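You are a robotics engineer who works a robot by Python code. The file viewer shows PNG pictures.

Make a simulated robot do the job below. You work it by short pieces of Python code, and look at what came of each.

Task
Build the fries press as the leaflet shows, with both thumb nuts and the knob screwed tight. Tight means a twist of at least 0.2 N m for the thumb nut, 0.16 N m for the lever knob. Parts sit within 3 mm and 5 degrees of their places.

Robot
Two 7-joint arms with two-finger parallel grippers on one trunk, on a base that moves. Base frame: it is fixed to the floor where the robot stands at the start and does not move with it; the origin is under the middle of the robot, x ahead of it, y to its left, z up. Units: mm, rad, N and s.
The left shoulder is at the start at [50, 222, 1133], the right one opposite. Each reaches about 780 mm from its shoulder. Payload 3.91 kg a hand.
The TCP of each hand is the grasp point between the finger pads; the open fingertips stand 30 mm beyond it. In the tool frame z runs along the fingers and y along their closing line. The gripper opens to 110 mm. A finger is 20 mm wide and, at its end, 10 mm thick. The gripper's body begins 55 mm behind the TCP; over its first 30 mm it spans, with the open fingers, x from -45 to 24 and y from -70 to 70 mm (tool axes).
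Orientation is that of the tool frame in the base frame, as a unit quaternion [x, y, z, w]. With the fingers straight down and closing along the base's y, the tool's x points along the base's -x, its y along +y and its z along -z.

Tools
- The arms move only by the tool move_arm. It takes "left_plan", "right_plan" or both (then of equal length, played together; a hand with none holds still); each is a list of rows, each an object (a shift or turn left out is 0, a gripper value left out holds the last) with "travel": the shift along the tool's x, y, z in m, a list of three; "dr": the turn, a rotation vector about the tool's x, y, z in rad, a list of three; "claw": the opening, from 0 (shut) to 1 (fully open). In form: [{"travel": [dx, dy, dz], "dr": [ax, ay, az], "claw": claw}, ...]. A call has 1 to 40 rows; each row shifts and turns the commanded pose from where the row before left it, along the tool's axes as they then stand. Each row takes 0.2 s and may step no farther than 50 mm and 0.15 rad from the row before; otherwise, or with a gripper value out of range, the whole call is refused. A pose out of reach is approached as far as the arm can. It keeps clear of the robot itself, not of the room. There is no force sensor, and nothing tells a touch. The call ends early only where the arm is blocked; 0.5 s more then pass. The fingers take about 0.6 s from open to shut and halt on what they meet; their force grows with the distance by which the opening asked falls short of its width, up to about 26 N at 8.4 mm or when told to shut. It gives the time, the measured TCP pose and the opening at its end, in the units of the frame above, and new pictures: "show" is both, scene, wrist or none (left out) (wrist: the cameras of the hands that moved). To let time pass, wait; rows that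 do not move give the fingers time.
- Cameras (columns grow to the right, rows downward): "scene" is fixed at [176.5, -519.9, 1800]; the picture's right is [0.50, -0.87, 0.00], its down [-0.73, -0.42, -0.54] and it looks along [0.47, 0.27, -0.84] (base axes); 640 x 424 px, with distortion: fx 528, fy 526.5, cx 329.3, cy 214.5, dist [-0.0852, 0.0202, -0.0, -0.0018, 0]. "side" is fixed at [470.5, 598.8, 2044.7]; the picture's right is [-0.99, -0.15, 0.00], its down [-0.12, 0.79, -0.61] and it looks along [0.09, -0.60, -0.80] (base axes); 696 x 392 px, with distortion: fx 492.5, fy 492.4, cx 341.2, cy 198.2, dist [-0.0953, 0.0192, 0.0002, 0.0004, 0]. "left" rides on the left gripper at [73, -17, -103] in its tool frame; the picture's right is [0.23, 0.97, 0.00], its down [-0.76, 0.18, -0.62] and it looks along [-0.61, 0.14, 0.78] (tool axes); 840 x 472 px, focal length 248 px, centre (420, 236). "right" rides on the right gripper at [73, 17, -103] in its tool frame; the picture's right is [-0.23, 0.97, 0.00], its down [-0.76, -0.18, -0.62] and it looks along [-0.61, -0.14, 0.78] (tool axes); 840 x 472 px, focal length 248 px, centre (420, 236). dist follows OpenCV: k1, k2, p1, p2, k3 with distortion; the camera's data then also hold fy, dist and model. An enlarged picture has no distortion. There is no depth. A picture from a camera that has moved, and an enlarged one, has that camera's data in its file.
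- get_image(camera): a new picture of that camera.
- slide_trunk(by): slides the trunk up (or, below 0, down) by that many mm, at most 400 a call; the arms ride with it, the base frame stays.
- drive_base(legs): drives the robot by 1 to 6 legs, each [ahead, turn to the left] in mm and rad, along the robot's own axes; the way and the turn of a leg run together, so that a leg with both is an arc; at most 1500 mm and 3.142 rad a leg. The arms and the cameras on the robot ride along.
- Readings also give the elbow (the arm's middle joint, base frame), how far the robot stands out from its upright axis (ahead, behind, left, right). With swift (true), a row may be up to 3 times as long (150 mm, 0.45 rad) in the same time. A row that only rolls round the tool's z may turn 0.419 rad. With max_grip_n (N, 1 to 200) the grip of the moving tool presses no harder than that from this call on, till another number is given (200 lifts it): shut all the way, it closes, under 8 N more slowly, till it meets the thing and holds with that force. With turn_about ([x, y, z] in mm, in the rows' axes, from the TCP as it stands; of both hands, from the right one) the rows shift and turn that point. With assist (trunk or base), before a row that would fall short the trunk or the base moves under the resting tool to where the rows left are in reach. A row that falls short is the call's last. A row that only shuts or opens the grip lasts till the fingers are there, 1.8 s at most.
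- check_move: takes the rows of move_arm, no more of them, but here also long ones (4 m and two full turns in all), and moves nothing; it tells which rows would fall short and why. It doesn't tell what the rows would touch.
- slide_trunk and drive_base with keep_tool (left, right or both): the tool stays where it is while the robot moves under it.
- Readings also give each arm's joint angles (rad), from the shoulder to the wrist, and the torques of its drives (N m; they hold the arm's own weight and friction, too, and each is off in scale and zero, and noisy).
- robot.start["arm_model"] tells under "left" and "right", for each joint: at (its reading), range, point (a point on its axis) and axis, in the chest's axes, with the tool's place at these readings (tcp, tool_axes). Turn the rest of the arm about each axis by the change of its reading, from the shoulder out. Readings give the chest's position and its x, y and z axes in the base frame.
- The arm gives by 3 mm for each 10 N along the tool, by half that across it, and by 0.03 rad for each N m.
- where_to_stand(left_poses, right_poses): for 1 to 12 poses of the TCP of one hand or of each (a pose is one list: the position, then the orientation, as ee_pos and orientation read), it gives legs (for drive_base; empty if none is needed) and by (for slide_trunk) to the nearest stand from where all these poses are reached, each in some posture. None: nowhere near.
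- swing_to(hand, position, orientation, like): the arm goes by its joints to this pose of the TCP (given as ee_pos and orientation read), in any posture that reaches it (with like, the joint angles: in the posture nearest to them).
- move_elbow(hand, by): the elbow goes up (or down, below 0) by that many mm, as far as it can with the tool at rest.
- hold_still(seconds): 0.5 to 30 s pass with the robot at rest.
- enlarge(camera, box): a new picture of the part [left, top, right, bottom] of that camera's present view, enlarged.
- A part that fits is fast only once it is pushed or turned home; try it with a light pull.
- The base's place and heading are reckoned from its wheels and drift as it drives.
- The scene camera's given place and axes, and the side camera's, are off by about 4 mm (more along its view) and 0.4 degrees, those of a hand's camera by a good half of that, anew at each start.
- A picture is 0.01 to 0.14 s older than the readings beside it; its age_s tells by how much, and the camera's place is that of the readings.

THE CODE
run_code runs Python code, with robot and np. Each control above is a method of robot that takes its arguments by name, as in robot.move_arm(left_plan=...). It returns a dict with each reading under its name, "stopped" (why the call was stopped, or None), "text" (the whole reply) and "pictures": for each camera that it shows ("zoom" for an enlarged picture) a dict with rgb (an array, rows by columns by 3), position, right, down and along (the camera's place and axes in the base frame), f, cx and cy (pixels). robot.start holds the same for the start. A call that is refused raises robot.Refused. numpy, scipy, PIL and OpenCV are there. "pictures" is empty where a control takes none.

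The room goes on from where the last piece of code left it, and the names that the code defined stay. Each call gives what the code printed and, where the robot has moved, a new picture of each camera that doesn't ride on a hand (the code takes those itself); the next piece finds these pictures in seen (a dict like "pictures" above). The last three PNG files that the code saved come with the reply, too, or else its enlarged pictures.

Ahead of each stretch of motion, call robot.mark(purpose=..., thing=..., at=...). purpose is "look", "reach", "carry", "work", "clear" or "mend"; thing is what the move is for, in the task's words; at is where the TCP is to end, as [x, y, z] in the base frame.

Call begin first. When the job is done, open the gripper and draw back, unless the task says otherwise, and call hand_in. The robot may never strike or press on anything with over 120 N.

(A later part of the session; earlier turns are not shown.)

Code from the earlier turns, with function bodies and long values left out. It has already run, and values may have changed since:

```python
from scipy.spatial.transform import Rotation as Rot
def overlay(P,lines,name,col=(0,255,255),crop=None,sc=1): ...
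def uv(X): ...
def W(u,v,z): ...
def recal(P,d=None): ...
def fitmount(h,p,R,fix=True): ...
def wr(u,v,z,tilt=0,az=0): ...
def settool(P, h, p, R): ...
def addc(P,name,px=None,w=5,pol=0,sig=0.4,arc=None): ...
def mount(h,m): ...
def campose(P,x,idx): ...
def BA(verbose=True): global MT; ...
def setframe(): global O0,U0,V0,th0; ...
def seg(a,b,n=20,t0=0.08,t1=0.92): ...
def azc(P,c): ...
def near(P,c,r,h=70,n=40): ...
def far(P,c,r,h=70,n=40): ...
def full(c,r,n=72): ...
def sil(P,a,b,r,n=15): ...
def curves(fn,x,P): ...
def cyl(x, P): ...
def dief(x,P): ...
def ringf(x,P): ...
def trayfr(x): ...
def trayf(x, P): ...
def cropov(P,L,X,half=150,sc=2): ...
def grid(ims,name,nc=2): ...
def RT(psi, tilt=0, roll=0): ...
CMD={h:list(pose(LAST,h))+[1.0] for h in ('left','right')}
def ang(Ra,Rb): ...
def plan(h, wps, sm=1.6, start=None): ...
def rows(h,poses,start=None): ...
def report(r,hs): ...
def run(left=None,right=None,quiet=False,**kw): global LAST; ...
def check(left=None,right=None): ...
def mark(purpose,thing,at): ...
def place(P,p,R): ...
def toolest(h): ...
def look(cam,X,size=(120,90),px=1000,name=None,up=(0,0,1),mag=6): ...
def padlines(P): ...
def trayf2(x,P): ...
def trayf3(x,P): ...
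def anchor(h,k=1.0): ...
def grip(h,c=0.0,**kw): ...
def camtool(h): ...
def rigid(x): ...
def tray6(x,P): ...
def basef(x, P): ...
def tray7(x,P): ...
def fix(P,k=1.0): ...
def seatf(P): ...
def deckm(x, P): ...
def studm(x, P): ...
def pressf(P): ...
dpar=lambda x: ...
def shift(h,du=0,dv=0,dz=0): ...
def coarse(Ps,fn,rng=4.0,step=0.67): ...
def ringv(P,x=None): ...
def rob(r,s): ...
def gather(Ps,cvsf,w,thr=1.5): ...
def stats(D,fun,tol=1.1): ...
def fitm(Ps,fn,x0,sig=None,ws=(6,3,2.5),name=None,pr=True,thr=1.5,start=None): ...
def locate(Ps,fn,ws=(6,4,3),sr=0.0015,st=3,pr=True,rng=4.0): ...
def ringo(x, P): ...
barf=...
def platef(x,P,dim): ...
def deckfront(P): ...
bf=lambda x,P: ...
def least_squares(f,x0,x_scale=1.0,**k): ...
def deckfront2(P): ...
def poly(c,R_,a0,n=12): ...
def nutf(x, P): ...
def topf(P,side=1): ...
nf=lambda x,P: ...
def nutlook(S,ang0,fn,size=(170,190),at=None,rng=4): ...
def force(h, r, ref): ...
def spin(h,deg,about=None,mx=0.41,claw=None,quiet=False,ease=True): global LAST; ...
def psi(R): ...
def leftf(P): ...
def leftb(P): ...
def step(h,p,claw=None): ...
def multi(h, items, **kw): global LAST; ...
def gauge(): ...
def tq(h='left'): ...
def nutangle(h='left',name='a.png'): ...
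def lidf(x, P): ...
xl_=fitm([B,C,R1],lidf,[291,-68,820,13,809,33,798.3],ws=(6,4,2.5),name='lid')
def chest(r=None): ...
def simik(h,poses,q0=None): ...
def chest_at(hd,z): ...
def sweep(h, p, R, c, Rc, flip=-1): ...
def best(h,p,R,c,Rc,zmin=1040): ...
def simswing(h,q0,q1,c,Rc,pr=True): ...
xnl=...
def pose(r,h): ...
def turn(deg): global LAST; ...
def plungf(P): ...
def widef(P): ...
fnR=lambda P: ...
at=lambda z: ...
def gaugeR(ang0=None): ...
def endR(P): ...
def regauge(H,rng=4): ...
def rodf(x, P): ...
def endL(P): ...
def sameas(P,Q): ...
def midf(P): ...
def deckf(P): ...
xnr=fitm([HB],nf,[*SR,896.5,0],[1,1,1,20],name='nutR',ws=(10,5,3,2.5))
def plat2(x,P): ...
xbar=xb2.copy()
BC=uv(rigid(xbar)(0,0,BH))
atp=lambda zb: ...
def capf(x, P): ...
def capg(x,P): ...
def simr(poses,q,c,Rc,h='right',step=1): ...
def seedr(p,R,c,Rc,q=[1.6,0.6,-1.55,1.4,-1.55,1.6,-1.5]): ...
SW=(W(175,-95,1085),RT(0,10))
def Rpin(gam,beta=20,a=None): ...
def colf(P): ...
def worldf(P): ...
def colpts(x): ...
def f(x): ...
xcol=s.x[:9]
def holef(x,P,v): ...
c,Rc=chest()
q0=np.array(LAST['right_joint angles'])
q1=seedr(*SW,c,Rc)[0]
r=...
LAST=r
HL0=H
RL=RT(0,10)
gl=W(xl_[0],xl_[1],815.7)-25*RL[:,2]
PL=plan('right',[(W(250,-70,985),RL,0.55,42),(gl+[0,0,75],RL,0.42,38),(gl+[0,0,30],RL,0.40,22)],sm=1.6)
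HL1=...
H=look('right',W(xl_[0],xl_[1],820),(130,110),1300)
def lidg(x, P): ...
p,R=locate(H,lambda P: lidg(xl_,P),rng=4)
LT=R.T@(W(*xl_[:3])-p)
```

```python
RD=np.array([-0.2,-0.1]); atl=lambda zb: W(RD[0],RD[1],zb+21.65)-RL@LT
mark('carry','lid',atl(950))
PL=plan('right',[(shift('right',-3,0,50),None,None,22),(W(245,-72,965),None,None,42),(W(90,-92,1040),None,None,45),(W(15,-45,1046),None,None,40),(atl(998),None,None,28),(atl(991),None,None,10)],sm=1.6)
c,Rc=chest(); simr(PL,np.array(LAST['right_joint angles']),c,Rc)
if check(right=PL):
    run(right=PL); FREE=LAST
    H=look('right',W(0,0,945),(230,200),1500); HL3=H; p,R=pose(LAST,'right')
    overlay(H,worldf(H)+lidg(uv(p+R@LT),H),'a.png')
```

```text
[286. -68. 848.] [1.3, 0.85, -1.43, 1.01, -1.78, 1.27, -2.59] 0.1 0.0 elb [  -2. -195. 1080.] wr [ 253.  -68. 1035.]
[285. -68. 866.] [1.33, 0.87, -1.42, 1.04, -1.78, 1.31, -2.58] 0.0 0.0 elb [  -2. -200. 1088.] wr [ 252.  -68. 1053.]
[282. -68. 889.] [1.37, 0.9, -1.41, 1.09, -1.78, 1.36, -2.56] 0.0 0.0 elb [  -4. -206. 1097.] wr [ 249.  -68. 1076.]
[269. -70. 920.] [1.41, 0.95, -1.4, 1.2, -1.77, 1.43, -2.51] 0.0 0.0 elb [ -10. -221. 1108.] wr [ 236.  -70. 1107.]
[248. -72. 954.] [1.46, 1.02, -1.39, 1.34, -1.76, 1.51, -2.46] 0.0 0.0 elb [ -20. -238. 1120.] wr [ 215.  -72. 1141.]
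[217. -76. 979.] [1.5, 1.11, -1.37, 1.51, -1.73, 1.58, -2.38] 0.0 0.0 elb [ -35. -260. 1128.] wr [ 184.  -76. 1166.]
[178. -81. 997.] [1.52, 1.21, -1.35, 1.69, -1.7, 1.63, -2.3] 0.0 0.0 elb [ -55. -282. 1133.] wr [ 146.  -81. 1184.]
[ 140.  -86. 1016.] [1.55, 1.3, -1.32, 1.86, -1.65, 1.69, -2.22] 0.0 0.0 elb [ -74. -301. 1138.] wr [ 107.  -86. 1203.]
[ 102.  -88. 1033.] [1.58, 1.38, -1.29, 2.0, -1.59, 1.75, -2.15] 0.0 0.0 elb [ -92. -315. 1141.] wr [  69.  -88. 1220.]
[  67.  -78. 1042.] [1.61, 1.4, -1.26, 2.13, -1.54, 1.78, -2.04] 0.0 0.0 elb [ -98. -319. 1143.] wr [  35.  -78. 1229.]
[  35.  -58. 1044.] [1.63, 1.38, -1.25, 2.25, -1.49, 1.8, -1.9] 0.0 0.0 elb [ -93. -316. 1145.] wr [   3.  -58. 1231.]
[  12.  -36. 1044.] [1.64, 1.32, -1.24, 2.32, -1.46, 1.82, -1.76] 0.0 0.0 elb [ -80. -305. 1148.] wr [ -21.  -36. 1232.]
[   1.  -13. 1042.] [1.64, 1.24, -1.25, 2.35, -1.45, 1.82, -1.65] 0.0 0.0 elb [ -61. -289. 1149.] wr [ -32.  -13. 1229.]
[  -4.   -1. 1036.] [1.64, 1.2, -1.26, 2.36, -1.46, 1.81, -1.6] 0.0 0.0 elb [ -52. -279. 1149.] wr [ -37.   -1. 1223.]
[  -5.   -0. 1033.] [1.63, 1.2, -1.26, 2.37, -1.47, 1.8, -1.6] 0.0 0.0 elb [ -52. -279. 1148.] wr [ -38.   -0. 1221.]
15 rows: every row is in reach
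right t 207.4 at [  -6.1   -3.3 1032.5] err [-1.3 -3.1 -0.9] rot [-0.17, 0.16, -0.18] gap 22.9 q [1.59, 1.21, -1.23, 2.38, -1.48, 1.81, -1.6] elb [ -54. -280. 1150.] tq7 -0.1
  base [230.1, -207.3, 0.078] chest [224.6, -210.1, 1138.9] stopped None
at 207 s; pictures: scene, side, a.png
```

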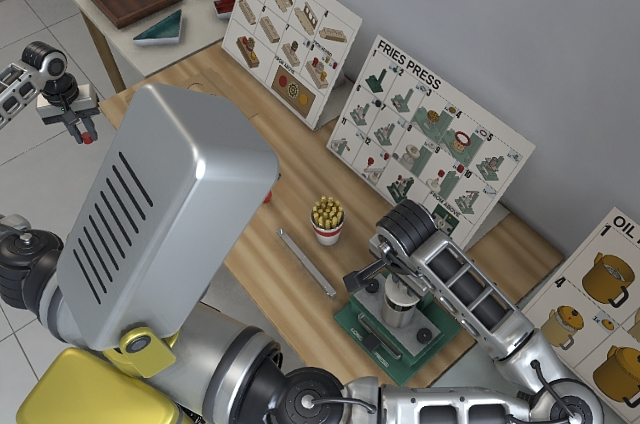

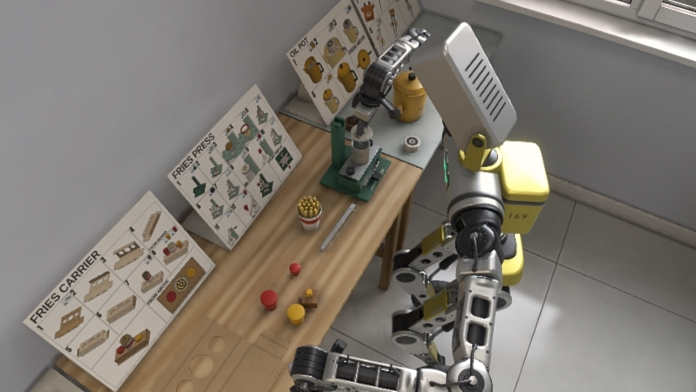

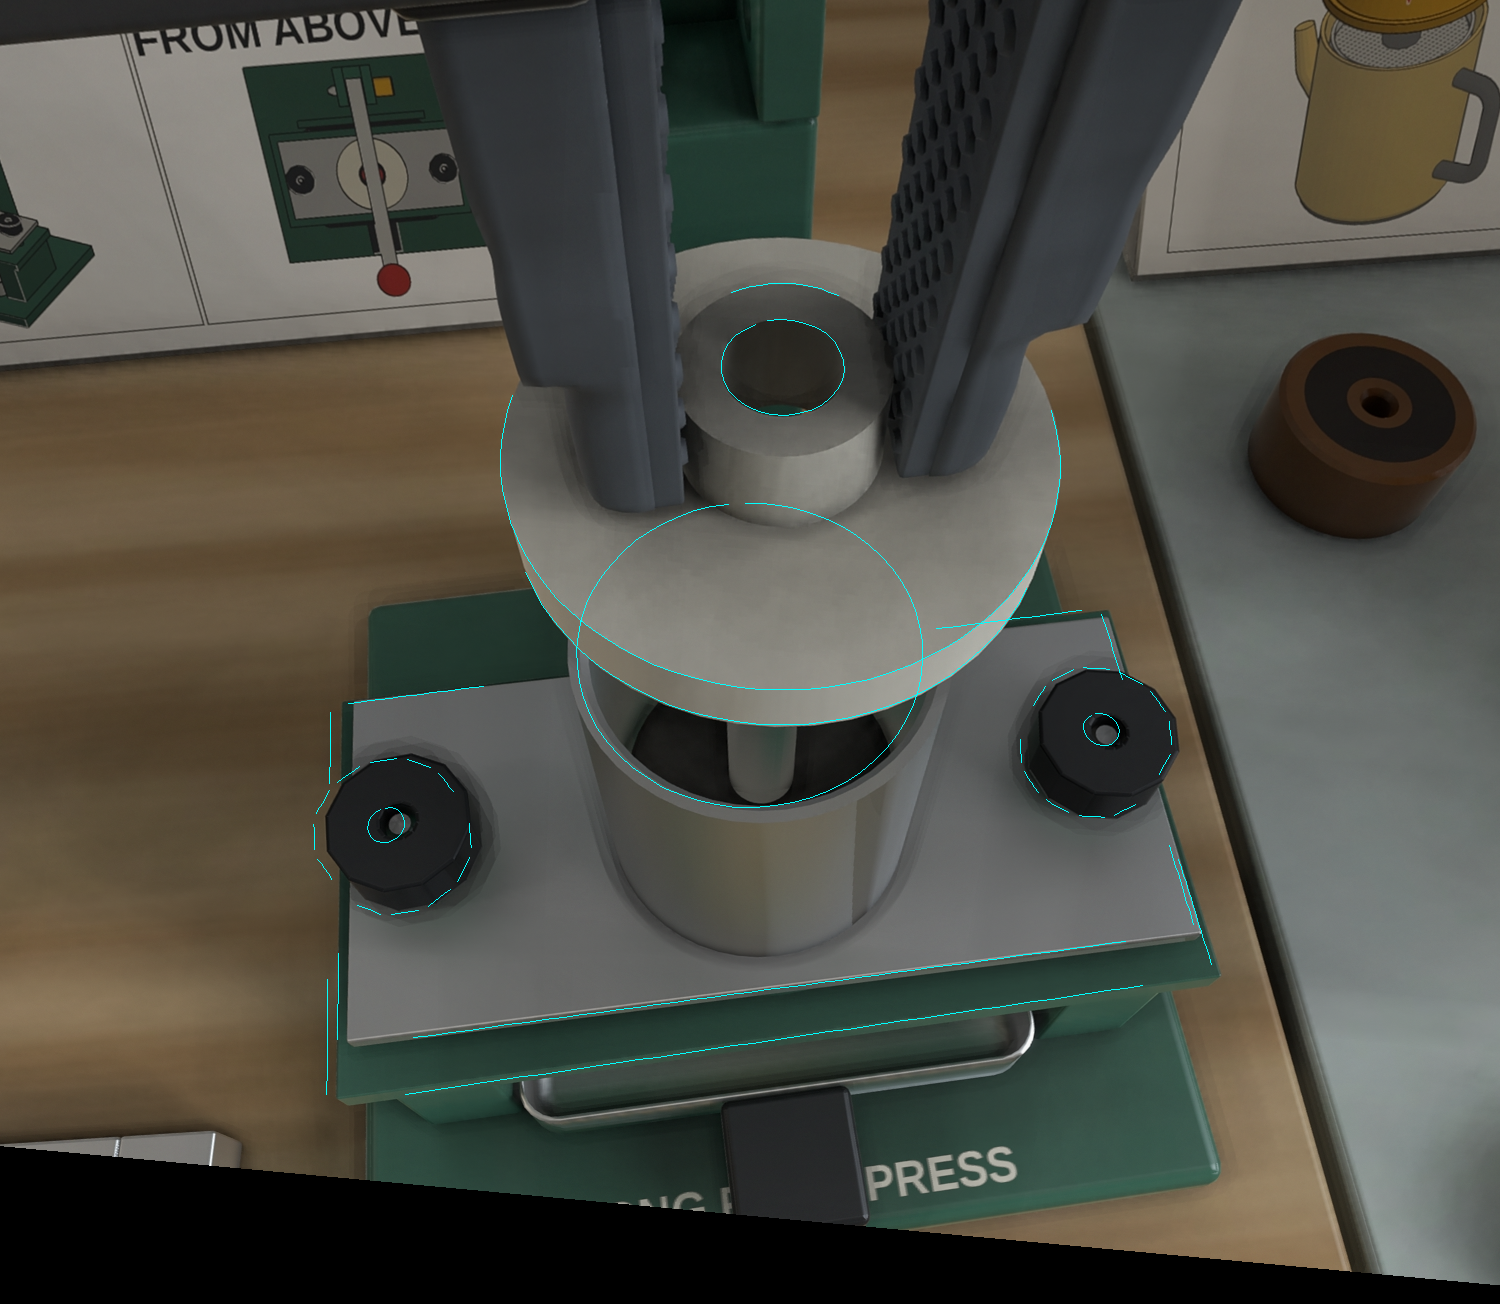

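```python
def frontf(P): return deckf(P)[:3]+nf(xnl,P)+nf(xnr,P)+plat2(xbar,P)[:3]+[near(P,W(*BC),26,70,40)]
def cheekf(P,side=-1):
    u0,u1,vc,a,b,zt,uh,zh,zf=xcol
    return [seg(W(u0,vc+side*a,zf+2),W(u0,vc+side*a,zt-1),12)]
p,R=locate(HL3,frontf,sr=0.004); print('lid hole bottom by hand cam',uv(p+R@LT+R@RL.T@np.array([0,0,-21.65])))
x=fitm([HL3],lidg,uv(p+R@LT),[2,2,2],name='lid'); print(R.T@(W(*x)-p),LT)
S=look('scene',W(0,0,990),(130,130),900); D=look('side',W(0,0,990),(130,130),900)
lidn=lambda x,P: [near(P,W(x[0],x[1],x[2]-13.05),32.5,70,40),near(P,W(x[0],x[1],x[2]-21.65),32.5,65,30)]
xs=fitm([S,D],lidn,x,[3,3,3],name='lid by fixed cams')
rodl=lambda P: sil(P,W(*RD,900),W(*RD,980),6)
grid([cropov(P,lidn(x,P)+[barf(xbar,P)[2]]+rodl(P)+nf(xnl,P),W(0,0,990),450,1) for P in (S,D)],'a.png')
overlay(HL3,frontf(HL3)+lidg(x,HL3)+rodl(HL3)+cheekf(HL3),'b.png')
```

```text
true [  -6.4   -1.7 1033.6] -read [-0.4  1.6  1.1] -cam [ 1.   0.6 -0.2] -cmd [-1.6 -1.5  0.2] rot [0.04, 0.1, 0.44] 38/40 14/14 14/14 15/24 5/5 5/5 5/5 5/5 5/5 5/5 5/5 5/5 5/5 5/5 5/5 5/5 14/24 5/5 5/5 3/5 5/5 5/5 5/5 5/5 5/5 5/5 5/5 5/5 5/5 40/40 12/12 12/12 40/40
lid hole bottom by hand cam [ -2.   -1.8 991.2]
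lid [-1.98, -1.69, 1012.92] 25/30 12/12 44/50 28/30
[-0.9  0.  21.1] [-0.9  0.  21.2]
lid by fixed cams [-2.19, -1.47, 1013.04] 35/40 25/30 30/40 21/30
at 207 s; pictures: a.png, b.png
```

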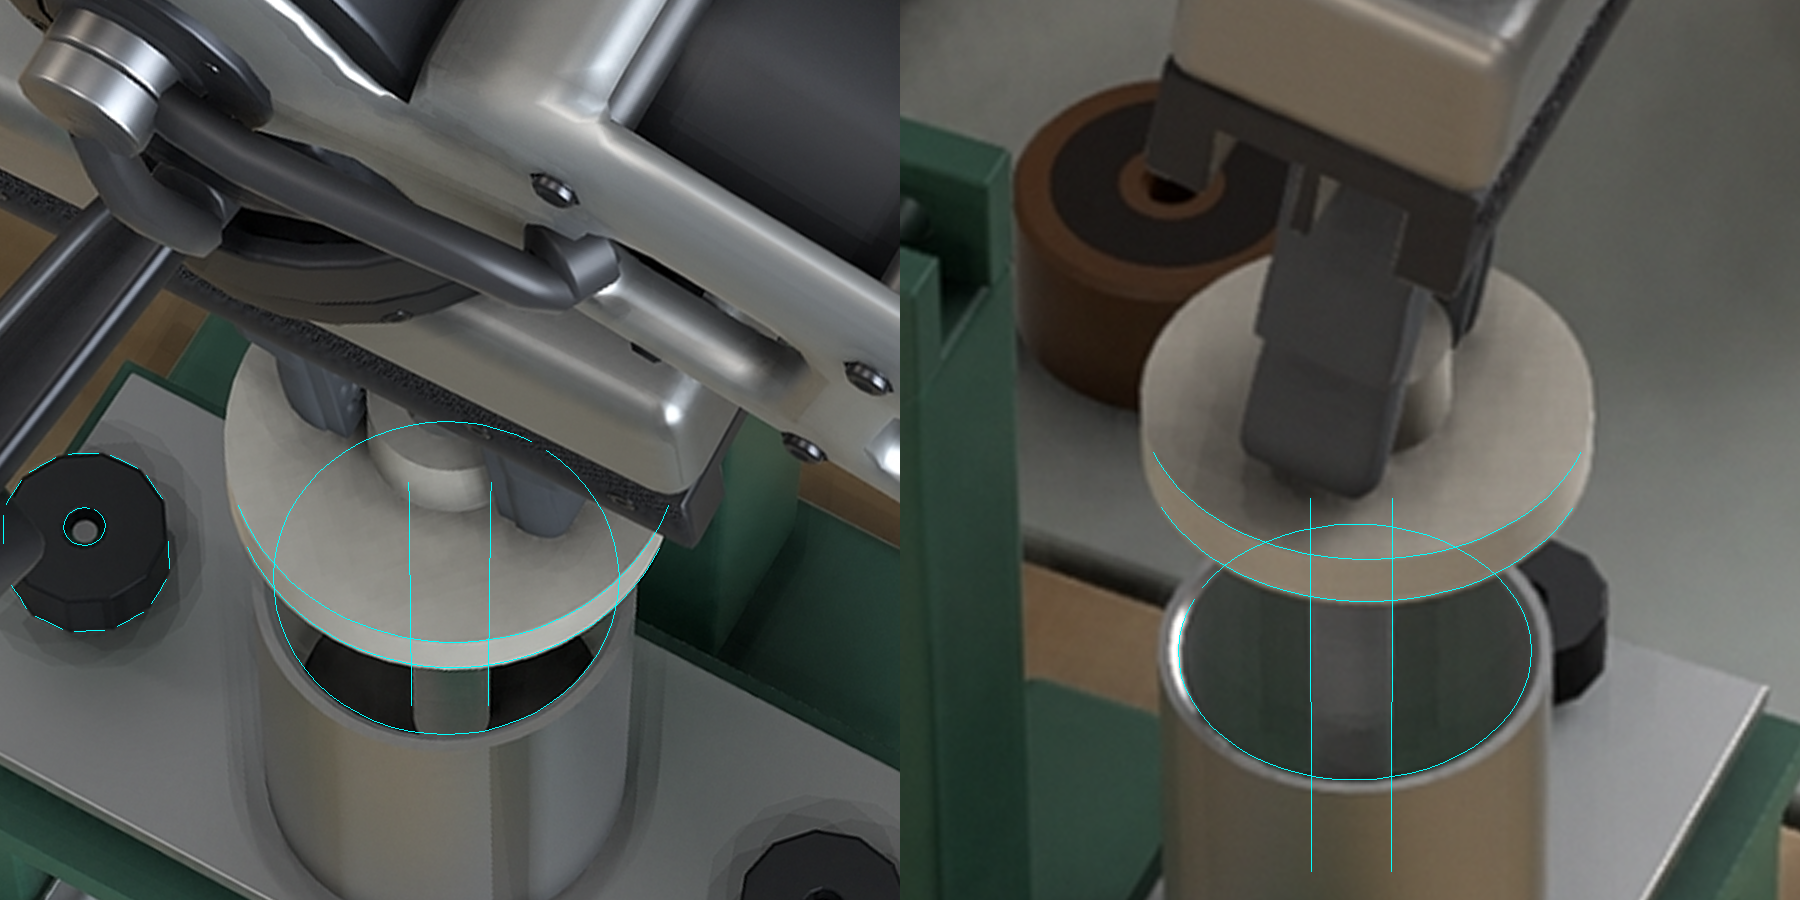

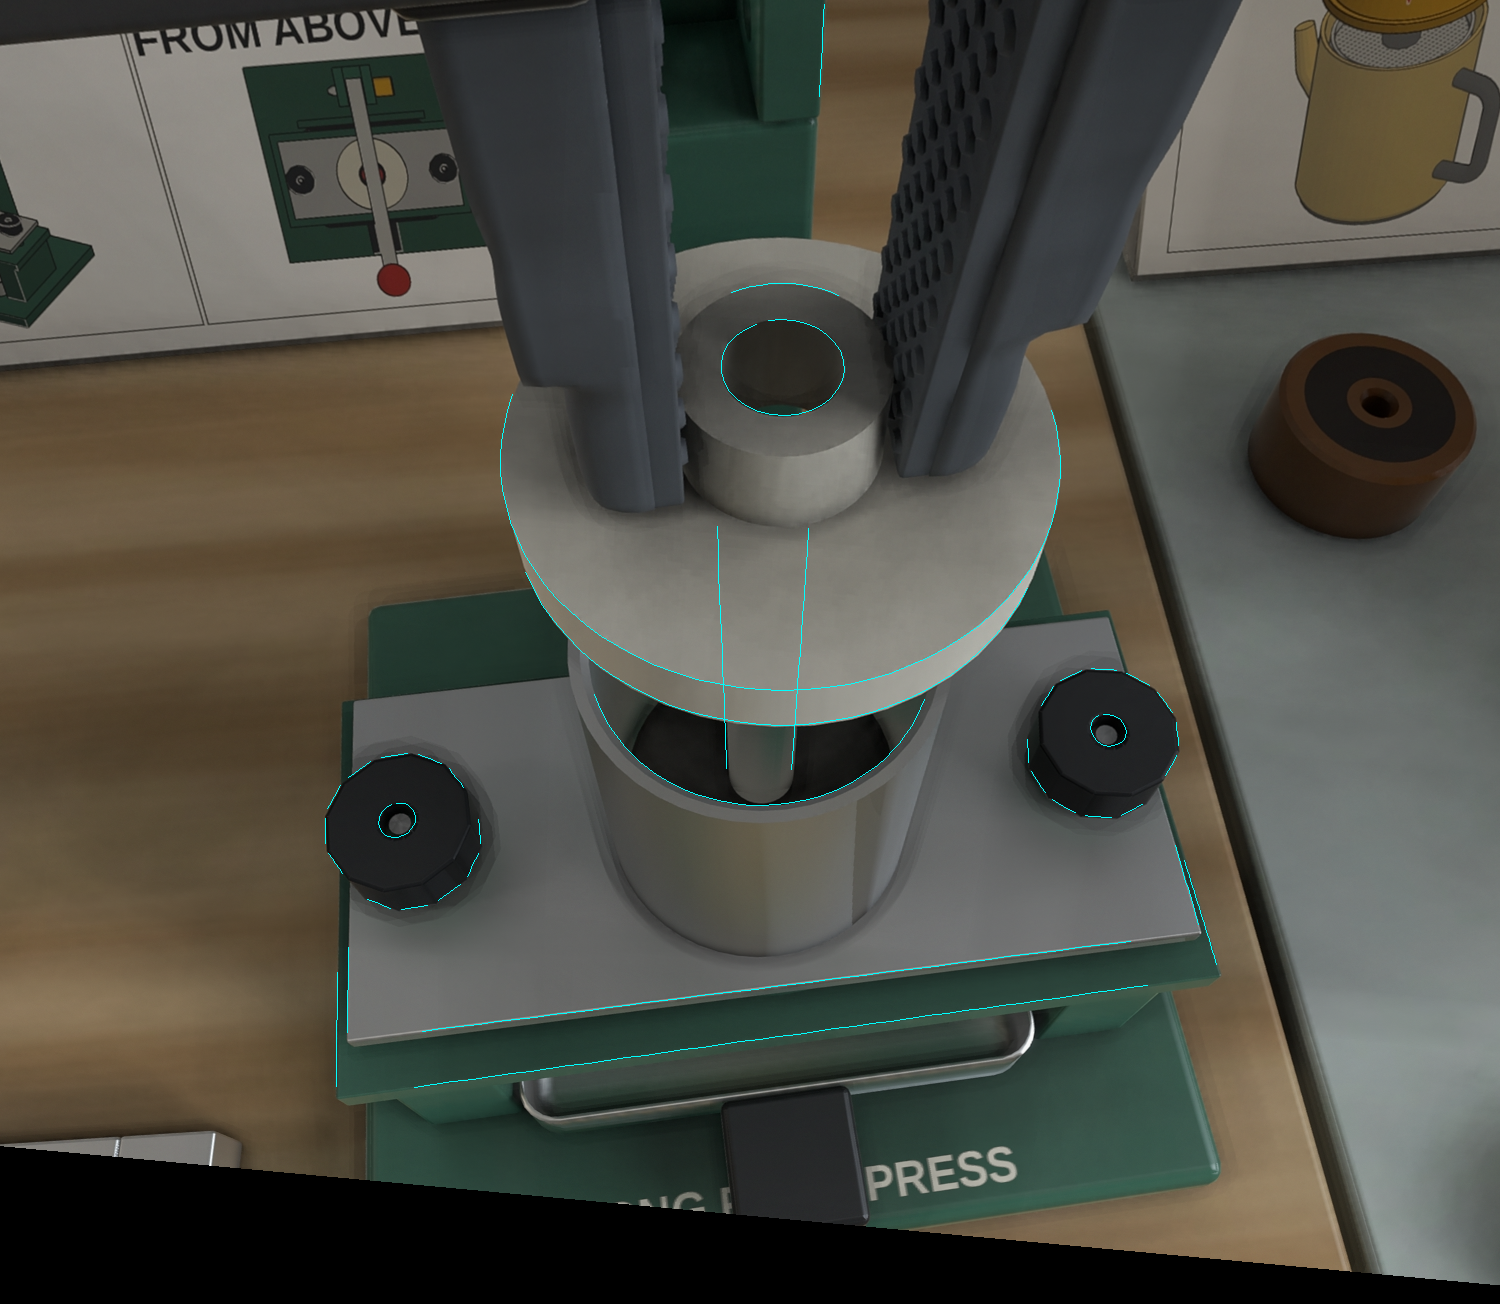

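```python
fix(HL3); RD=np.array([-0.25,-0.05])
run(right=plan('right',[(atl(987),None,None,4),(atl(976),None,None,5)],sm=1.2)); f=force('right',LAST,FREE); print(f)
if f[2]<7:
    RD=np.array([-0.5,0.05])
    run(right=plan('right',[(atl(955),None,None,10),(atl(947.5),None,None,5)],sm=1.3)); print(force('right',LAST,FREE))
H=look('right',W(0,0,945),(230,200),1500); HL4=H
p,R=locate(H,lambda P: frontf(P)[:-1],sr=0.004); x=fitm([H],lambda x,P: lidg(x,P)[2:],uv(p+R@LT),[2,2,2],name='lid'); print(R.T@(W(*x)-p),'bottom',x[2]-21.65)
overlay(H,frontf(H)[:-1]+lidg(x,H)+[full(W(*RD,982.4),6)],'a.png')
S=look('scene',W(0,0,960),(130,130),900); D=look('side',W(0,0,960),(130,130),900)
grid([cropov(P,lidn(x,P),W(0,0,960),450,1) for P in (S,D)],'b.png')
```

```text
right t 208.7 at [  -4.8   -1.6 1018.1] err [ 0.  -1.5 -0.3] rot [-0.28, 0.18, -0.19] gap 22.9 q [1.6, 1.22, -1.31, 2.38, -1.52, 1.76, -1.6] elb [ -55. -282. 1146.] tq7 -0.05
  base [230.2, -207.3, 0.078] chest [225.5, -209.8, 1136.8] stopped None
[ 0.6 -0.3 -0.4]
right t 210.0 at [ -5.   -0.1 989.9] err [ 0.1 -0.1  0. ] rot [-0.17, 0.16, -0.18] gap 22.9 q [1.53, 1.23, -1.35, 2.41, -1.62, 1.7, -1.6] elb [ -57. -284. 1137.] tq7 -0.07
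  base [230.2, -207.3, 0.078] chest [225.5, -209.8, 1136.9] stopped None
[ 1.1  0.1 -1.6]
true [ -5.2   0.2 990.4] -read [-0.2  0.3  0.5] -cam [-0.6  1.6 -0.3] -cmd [-0.1  0.2  0.5] rot [-0.08, 0.13, 0.39] 15/40 14/14 14/14 16/24 5/5 5/5 5/5 5/5 5/5 5/5 5/5 5/5 5/5 5/5 5/5 5/5 18/24 5/5 5/5 4/5 5/5 5/5 5/5 5/5 5/5 5/5 5/5 5/5 5/5 40/40 12/12 12/12
lid [-0.74, 0.1, 969.69] 45/50 30/30
[-0.8 -0.  21.1] bottom 948.0355146726947
at 210 s; pictures: scene, side, a.png, b.png
```

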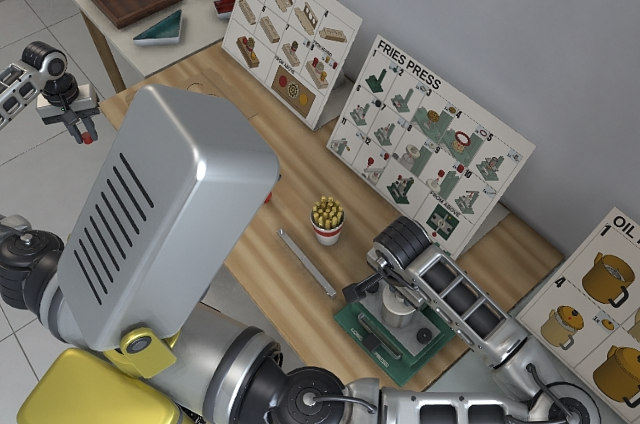

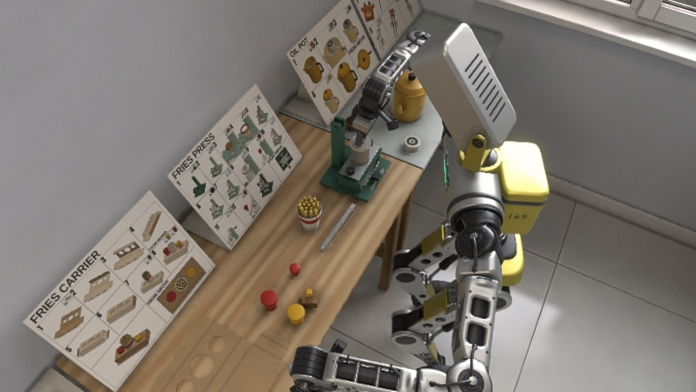

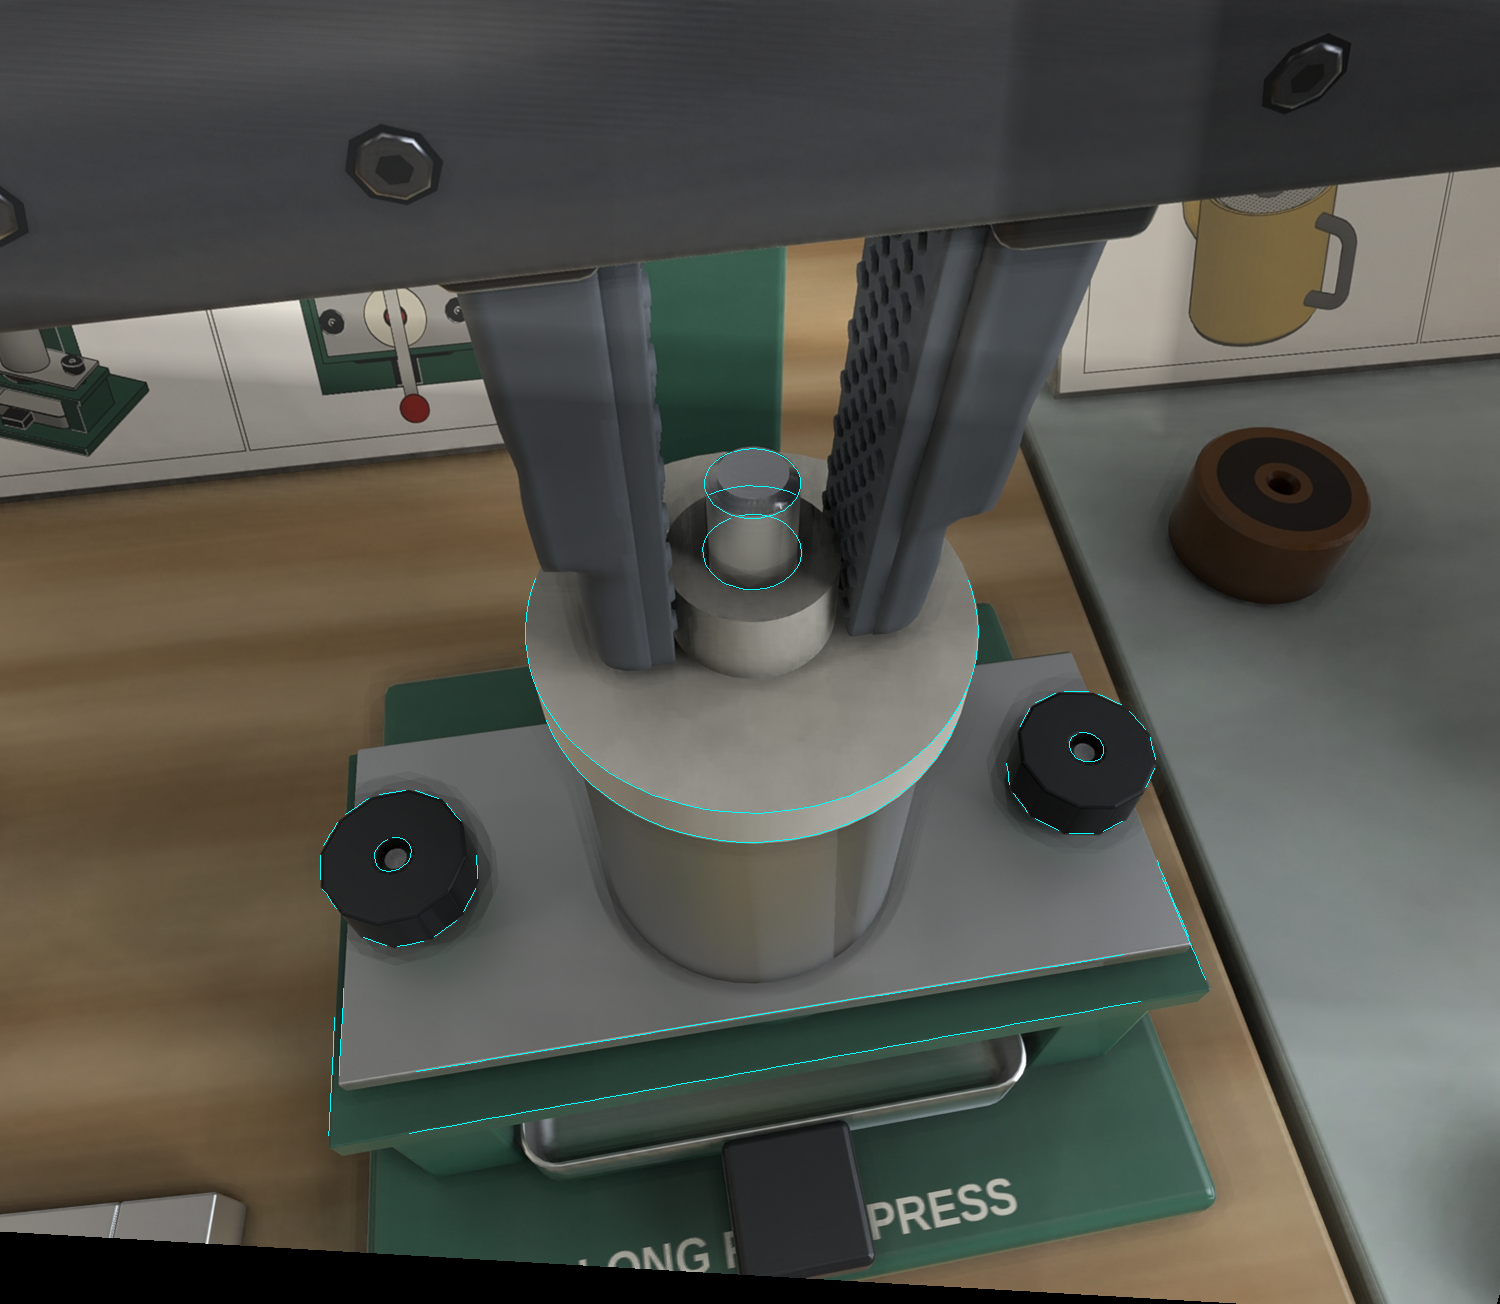

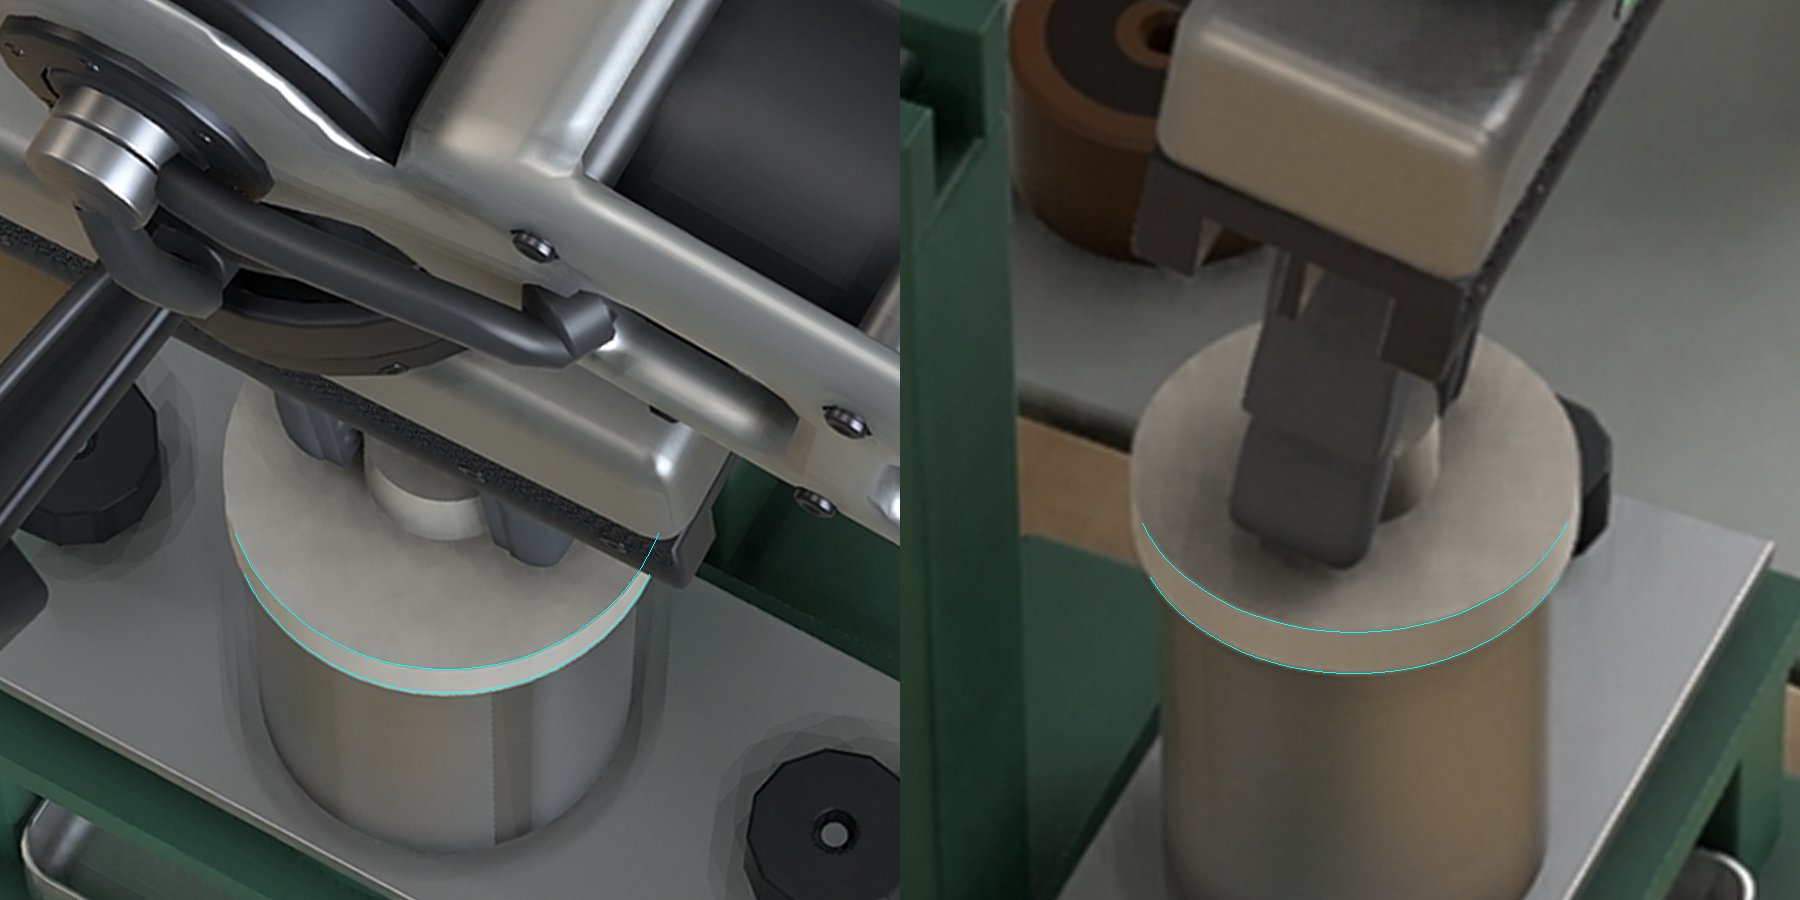

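```python
FREE=LAST
run(right=plan('right',[(atl(942.5),None,None,4)],sm=1.0)); print(force('right',LAST,FREE))
H=look('right',W(0,0,945),(230,200),1500); HL5=H
p,R=locate(H,lambda P: frontf(P)[:-1],sr=0.004); x=fitm([H],lambda x,P: lidg(x,P)[2:],uv(p+R@LT),[2,2,2],name='lid'); print(R.T@(W(*x)-p),'bottom',x[2]-21.65)
overlay(H,lidg(x,H)+[full(W(*RD,982.4),6)],'a.png',crop=[400,350,1100,950])
```

```text
right t 210.8 at [ -5.5  -0.9 986. ] err [-0.5 -0.9  1.1] rot [-0.28, 0.18, -0.19] gap 22.9 q [1.52, 1.23, -1.35, 2.41, -1.63, 1.7, -1.6] elb [ -59. -284. 1135.] tq7 -0.1
  base [230.1, -207.3, 0.078] chest [225.0, -209.4, 1137.0] stopped None
[-1.1  1.2  3.8]
true [ -5.    0.6 986.6] -read [0.6 1.5 0.6] -cam [-1.2  0.8 -1. ] -cmd [0.1 0.5 1.7] rot [-0.03, 0.09, 0.37] 17/40 14/14 8/14 15/24 5/5 5/5 5/5 5/5 5/5 5/5 5/5 5/5 5/5 5/5 5/5 5/5 18/24 5/5 5/5 4/5 5/5 5/5 5/5 5/5 5/5 5/5 5/5 5/5 5/5 40/40 12/12 12/12
lid [-0.51, 0.4, 965.9] 46/50 30/30
[-0.9 -0.  21.1] bottom 944.2475113927017
at 211 s; pictures: scene, side, a.png
```

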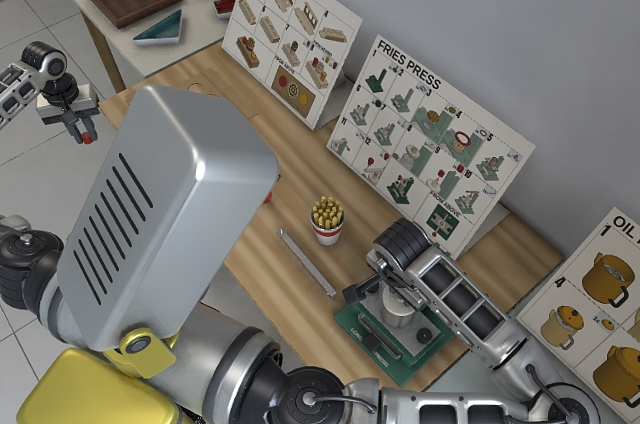

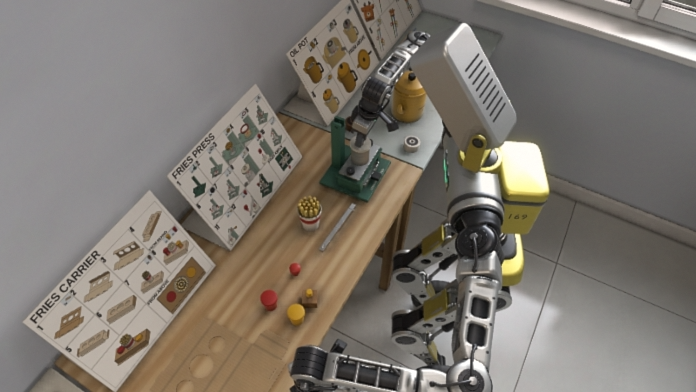

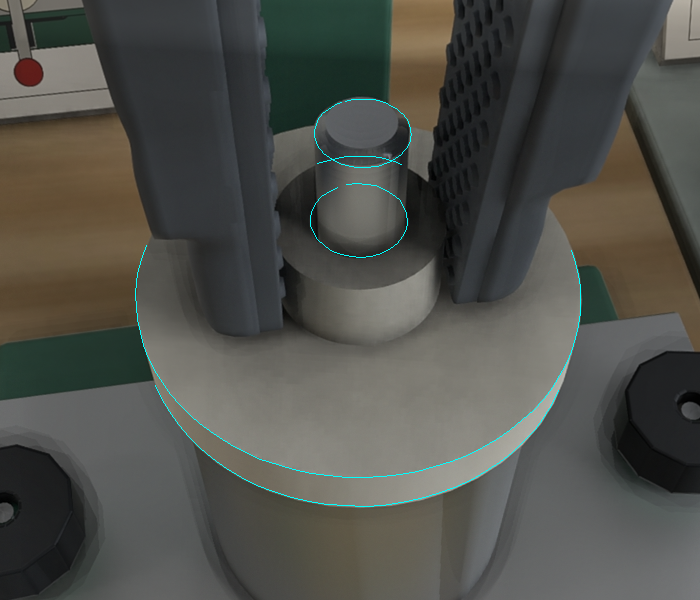

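```python
mark('work','lid',atl(944))
run(right=plan('right',[(atl(939.0),None,None,4)],sm=1.0)); print(force('right',LAST,FREE))
H=look('right',W(0,0,945),(230,200),1500); HL6=H
p,R=locate(H,lambda P: frontf(P)[:-1],sr=0.004); x=fitm([H],lambda x,P: lidg(x,P)[2:],uv(p+R@LT),[2,2,2],name='lid'); print(R.T@(W(*x)-p),'bottom',x[2]-21.65); xlid=x.copy()
Sd=look('side',W(-73,470,840),(90,90),900); Sc=look('scene',W(-73,470,840),(90,90),900)
def pinv(x,P): # u,v,top z,head r,head bottom z
    return [far(P,W(x[0],x[1],x[2]-0.5),x[3]-0.3,75,30),near(P,W(x[0],x[1],x[4]+0.3),x[3],60,24)]+sil(P,W(x[0],x[1],x[4]+2),W(x[0],x[1],x[2]-2),x[3],8)
xpin=fitm([Sd],pinv,[-73,469.6,857,8,841],[2,2,2,1,3],name='pin',ws=(12,6,3))
grid([cropov(P,pinv(xpin,P),W(-73,470,840),450,1) for P in (Sc,Sd)],'a.png')
```

```text
right t 211.5 at [ -5.7  -0.8 986. ] err [-0.6 -0.9  4.6] rot [-0.1, -0.08, -0.05] gap 22.9 q [1.52, 1.23, -1.35, 2.41, -1.64, 1.7, -1.6] elb [ -59. -284. 1135.] tq7 0.02
  base [230.2, -207.3, 0.078] chest [224.3, -209.5, 1137.6] stopped None
[-2.5 -1.4 14. ]
true [ -5.1   0.2 986.5] -read [0.6 1.  0.5] -cam [-0.7  0.8 -0.4] -cmd [0.  0.1 5.2] rot [-0.09, 0.1, 0.33] 11/40 14/14 12/14 16/24 5/5 5/5 5/5 5/5 5/5 5/5 5/5 5/5 5/5 5/5 5/5 5/5 17/24 5/5 5/5 4/5 5/5 5/5 5/5 5/5 5/5 5/5 5/5 5/5 5/5 40/40 12/12 12/12
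lid [-0.52, 0.12, 965.91] 46/50 30/30
[-0.9  0.  21.1] bottom 944.2633803874864
pin [-72.86, 470.34, 857.3, 8.06, 839.76] 26/30 24/24 8/8 6/8
at 212 s; pictures: scene, side, a.png
```

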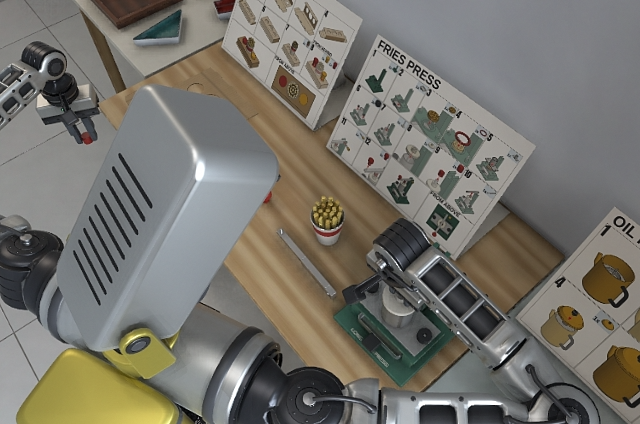

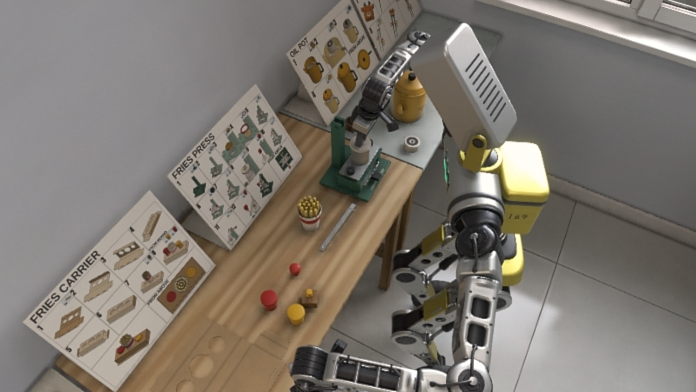

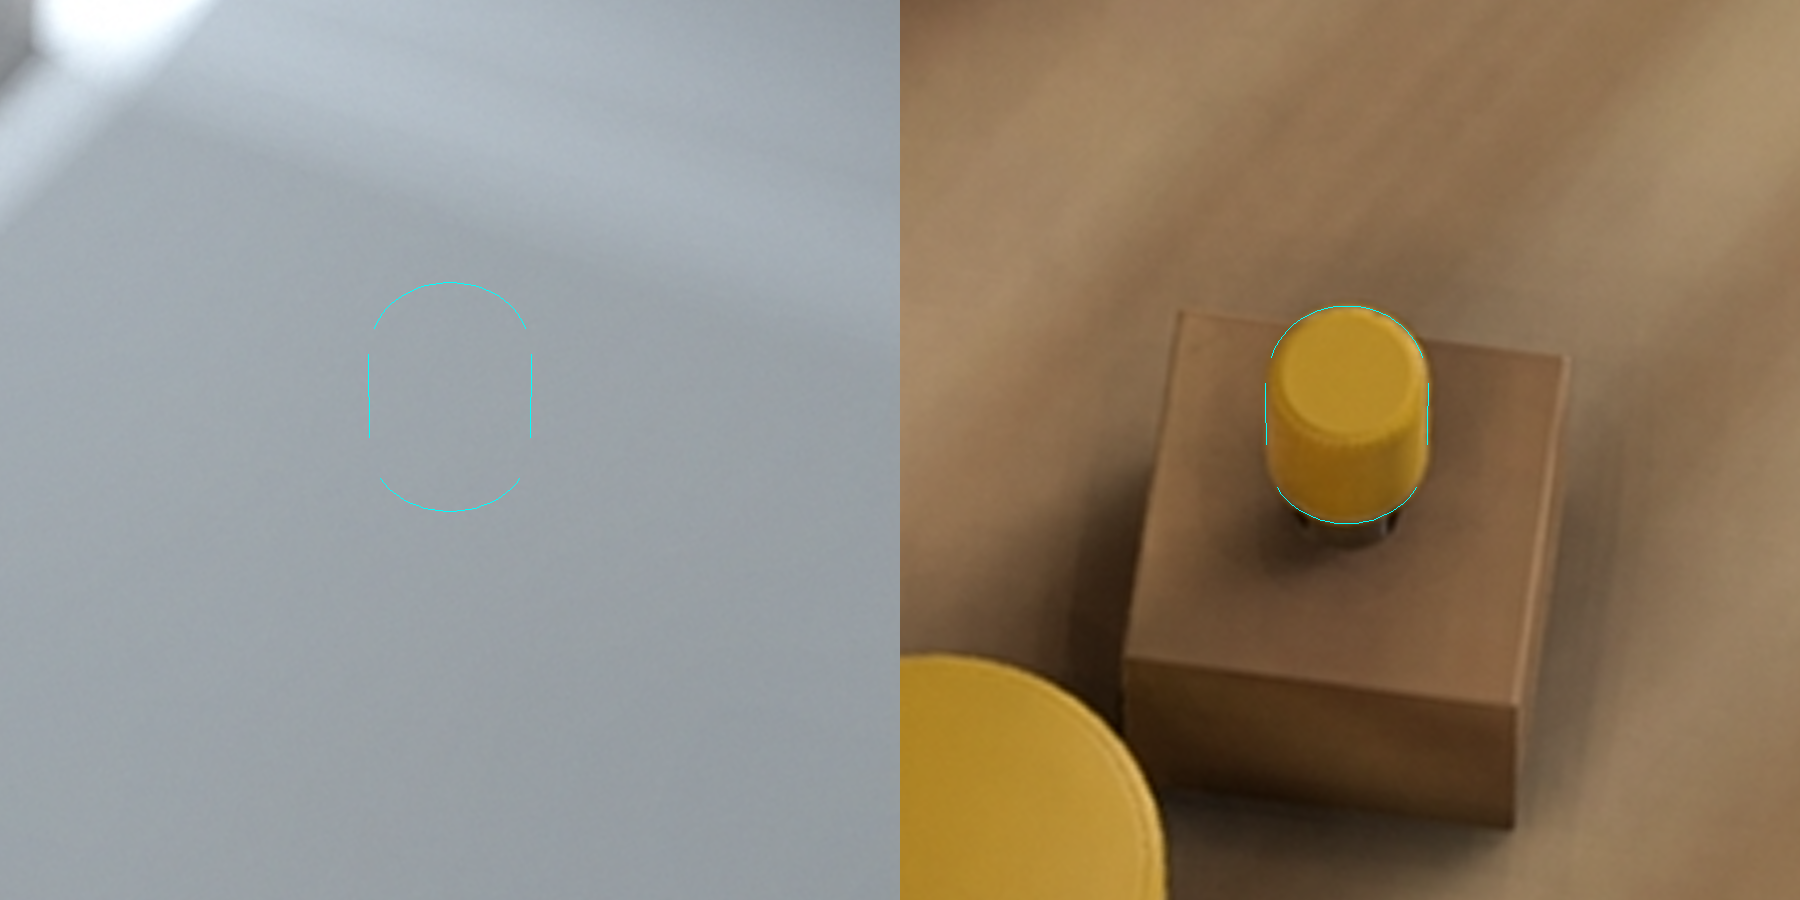

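```python
mark('clear','lid',atl(995))
run(right=[(atl(943.8),RL,0.0),(atl(943.8),RL,0.34)],quiet=True)
RP=RT(75,20); gp=W(xpin[0],xpin[1],xpin[2]-5.8)-24*RP[:,2]; print(uv(gp))
PL=plan('right',[(atl(990),None,None,22),(W(-15,60,1040),RT(10,11),None,40),(W(-68,400,975),RT(68,19),0.32,48),(gp+[0,0,62],RP,None,35),(gp+[0,0,32],RP,None,20)],sm=1.6)
c,Rc=chest(); simr(PL,np.array(LAST['right_joint angles']),c,Rc,step=2)
ok=check(right=PL+plan('right',[(gp,None,None,16)],start=PL[-1]))
if ok:
    mark('reach','pin',gp); run(right=PL)
    H=look('right',W(xpin[0],xpin[1],850),(130,110),1300); HN=H
    overlay(H,pinv(xpin,H)+padlines(H),'a.png')
```

```text
[-75.  462.4 874. ]
[ -5.   0. 993.] [1.53, 1.23, -1.34, 2.4, -1.61, 1.71, -1.6] 0.0 0.0 elb [ -59. -285. 1137.] wr [ -38.   -0. 1180.]
[  -6.    7. 1029.] [1.62, 1.17, -1.28, 2.37, -1.5, 1.79, -1.6] 0.0 0.0 elb [ -49. -274. 1149.] wr [ -40.    7. 1216.]
[ -17.   76. 1036.] [1.64, 0.91, -1.29, 2.31, -1.51, 1.78, -1.59] 0.0 0.0 elb [  -5. -210. 1156.] wr [ -54.   67. 1222.]
[ -31.  164. 1020.] [1.61, 0.62, -1.35, 2.19, -1.64, 1.71, -1.69] 0.0 0.0 elb [  22. -128. 1151.] wr [ -69.  141. 1205.]
[ -45.  252. 1003.] [1.58, 0.36, -1.41, 2.0, -1.75, 1.62, -1.89] 0.0 0.0 elb [  26.  -50. 1143.] wr [ -80.  215. 1186.]
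[-59. 340. 987.] [1.56, 0.12, -1.46, 1.73, -1.82, 1.5, -2.16] 0.0 0.0 elb [  11.   21. 1135.] wr [ -88.  290. 1168.]
[-70. 417. 964.] [1.52, -0.1, -1.5, 1.43, -1.85, 1.38, -2.45] 0.0 0.0 elb [ -17.   80. 1124.] wr [ -91.  358. 1143.]
[-75. 461. 929.] [1.46, -0.24, -1.54, 1.19, -1.87, 1.28, -2.61] 0.0 0.0 elb [ -42.  114. 1106.] wr [ -92.  398. 1107.]
[-75. 462. 906.] [1.42, -0.25, -1.57, 1.17, -1.89, 1.24, -2.62] 0.0 0.0 elb [ -45.  115. 1094.] wr [ -92.  400. 1085.]
21 rows: every row is in reach
right t 216.1 at [-74.3 459.4 905.3] err [ 0.7 -3.  -0.7] rot [0.11, -0.02, -0.31] gap 36.0 q [1.44, -0.24, -1.59, 1.2, -1.87, 1.23, -2.6] elb [ -45.  109. 1098.] tq7 -0.06
  base [230.2, -207.3, 0.078] chest [224.4, -209.7, 1135.5] stopped None
at 216 s; pictures: scene, side, a.png
```

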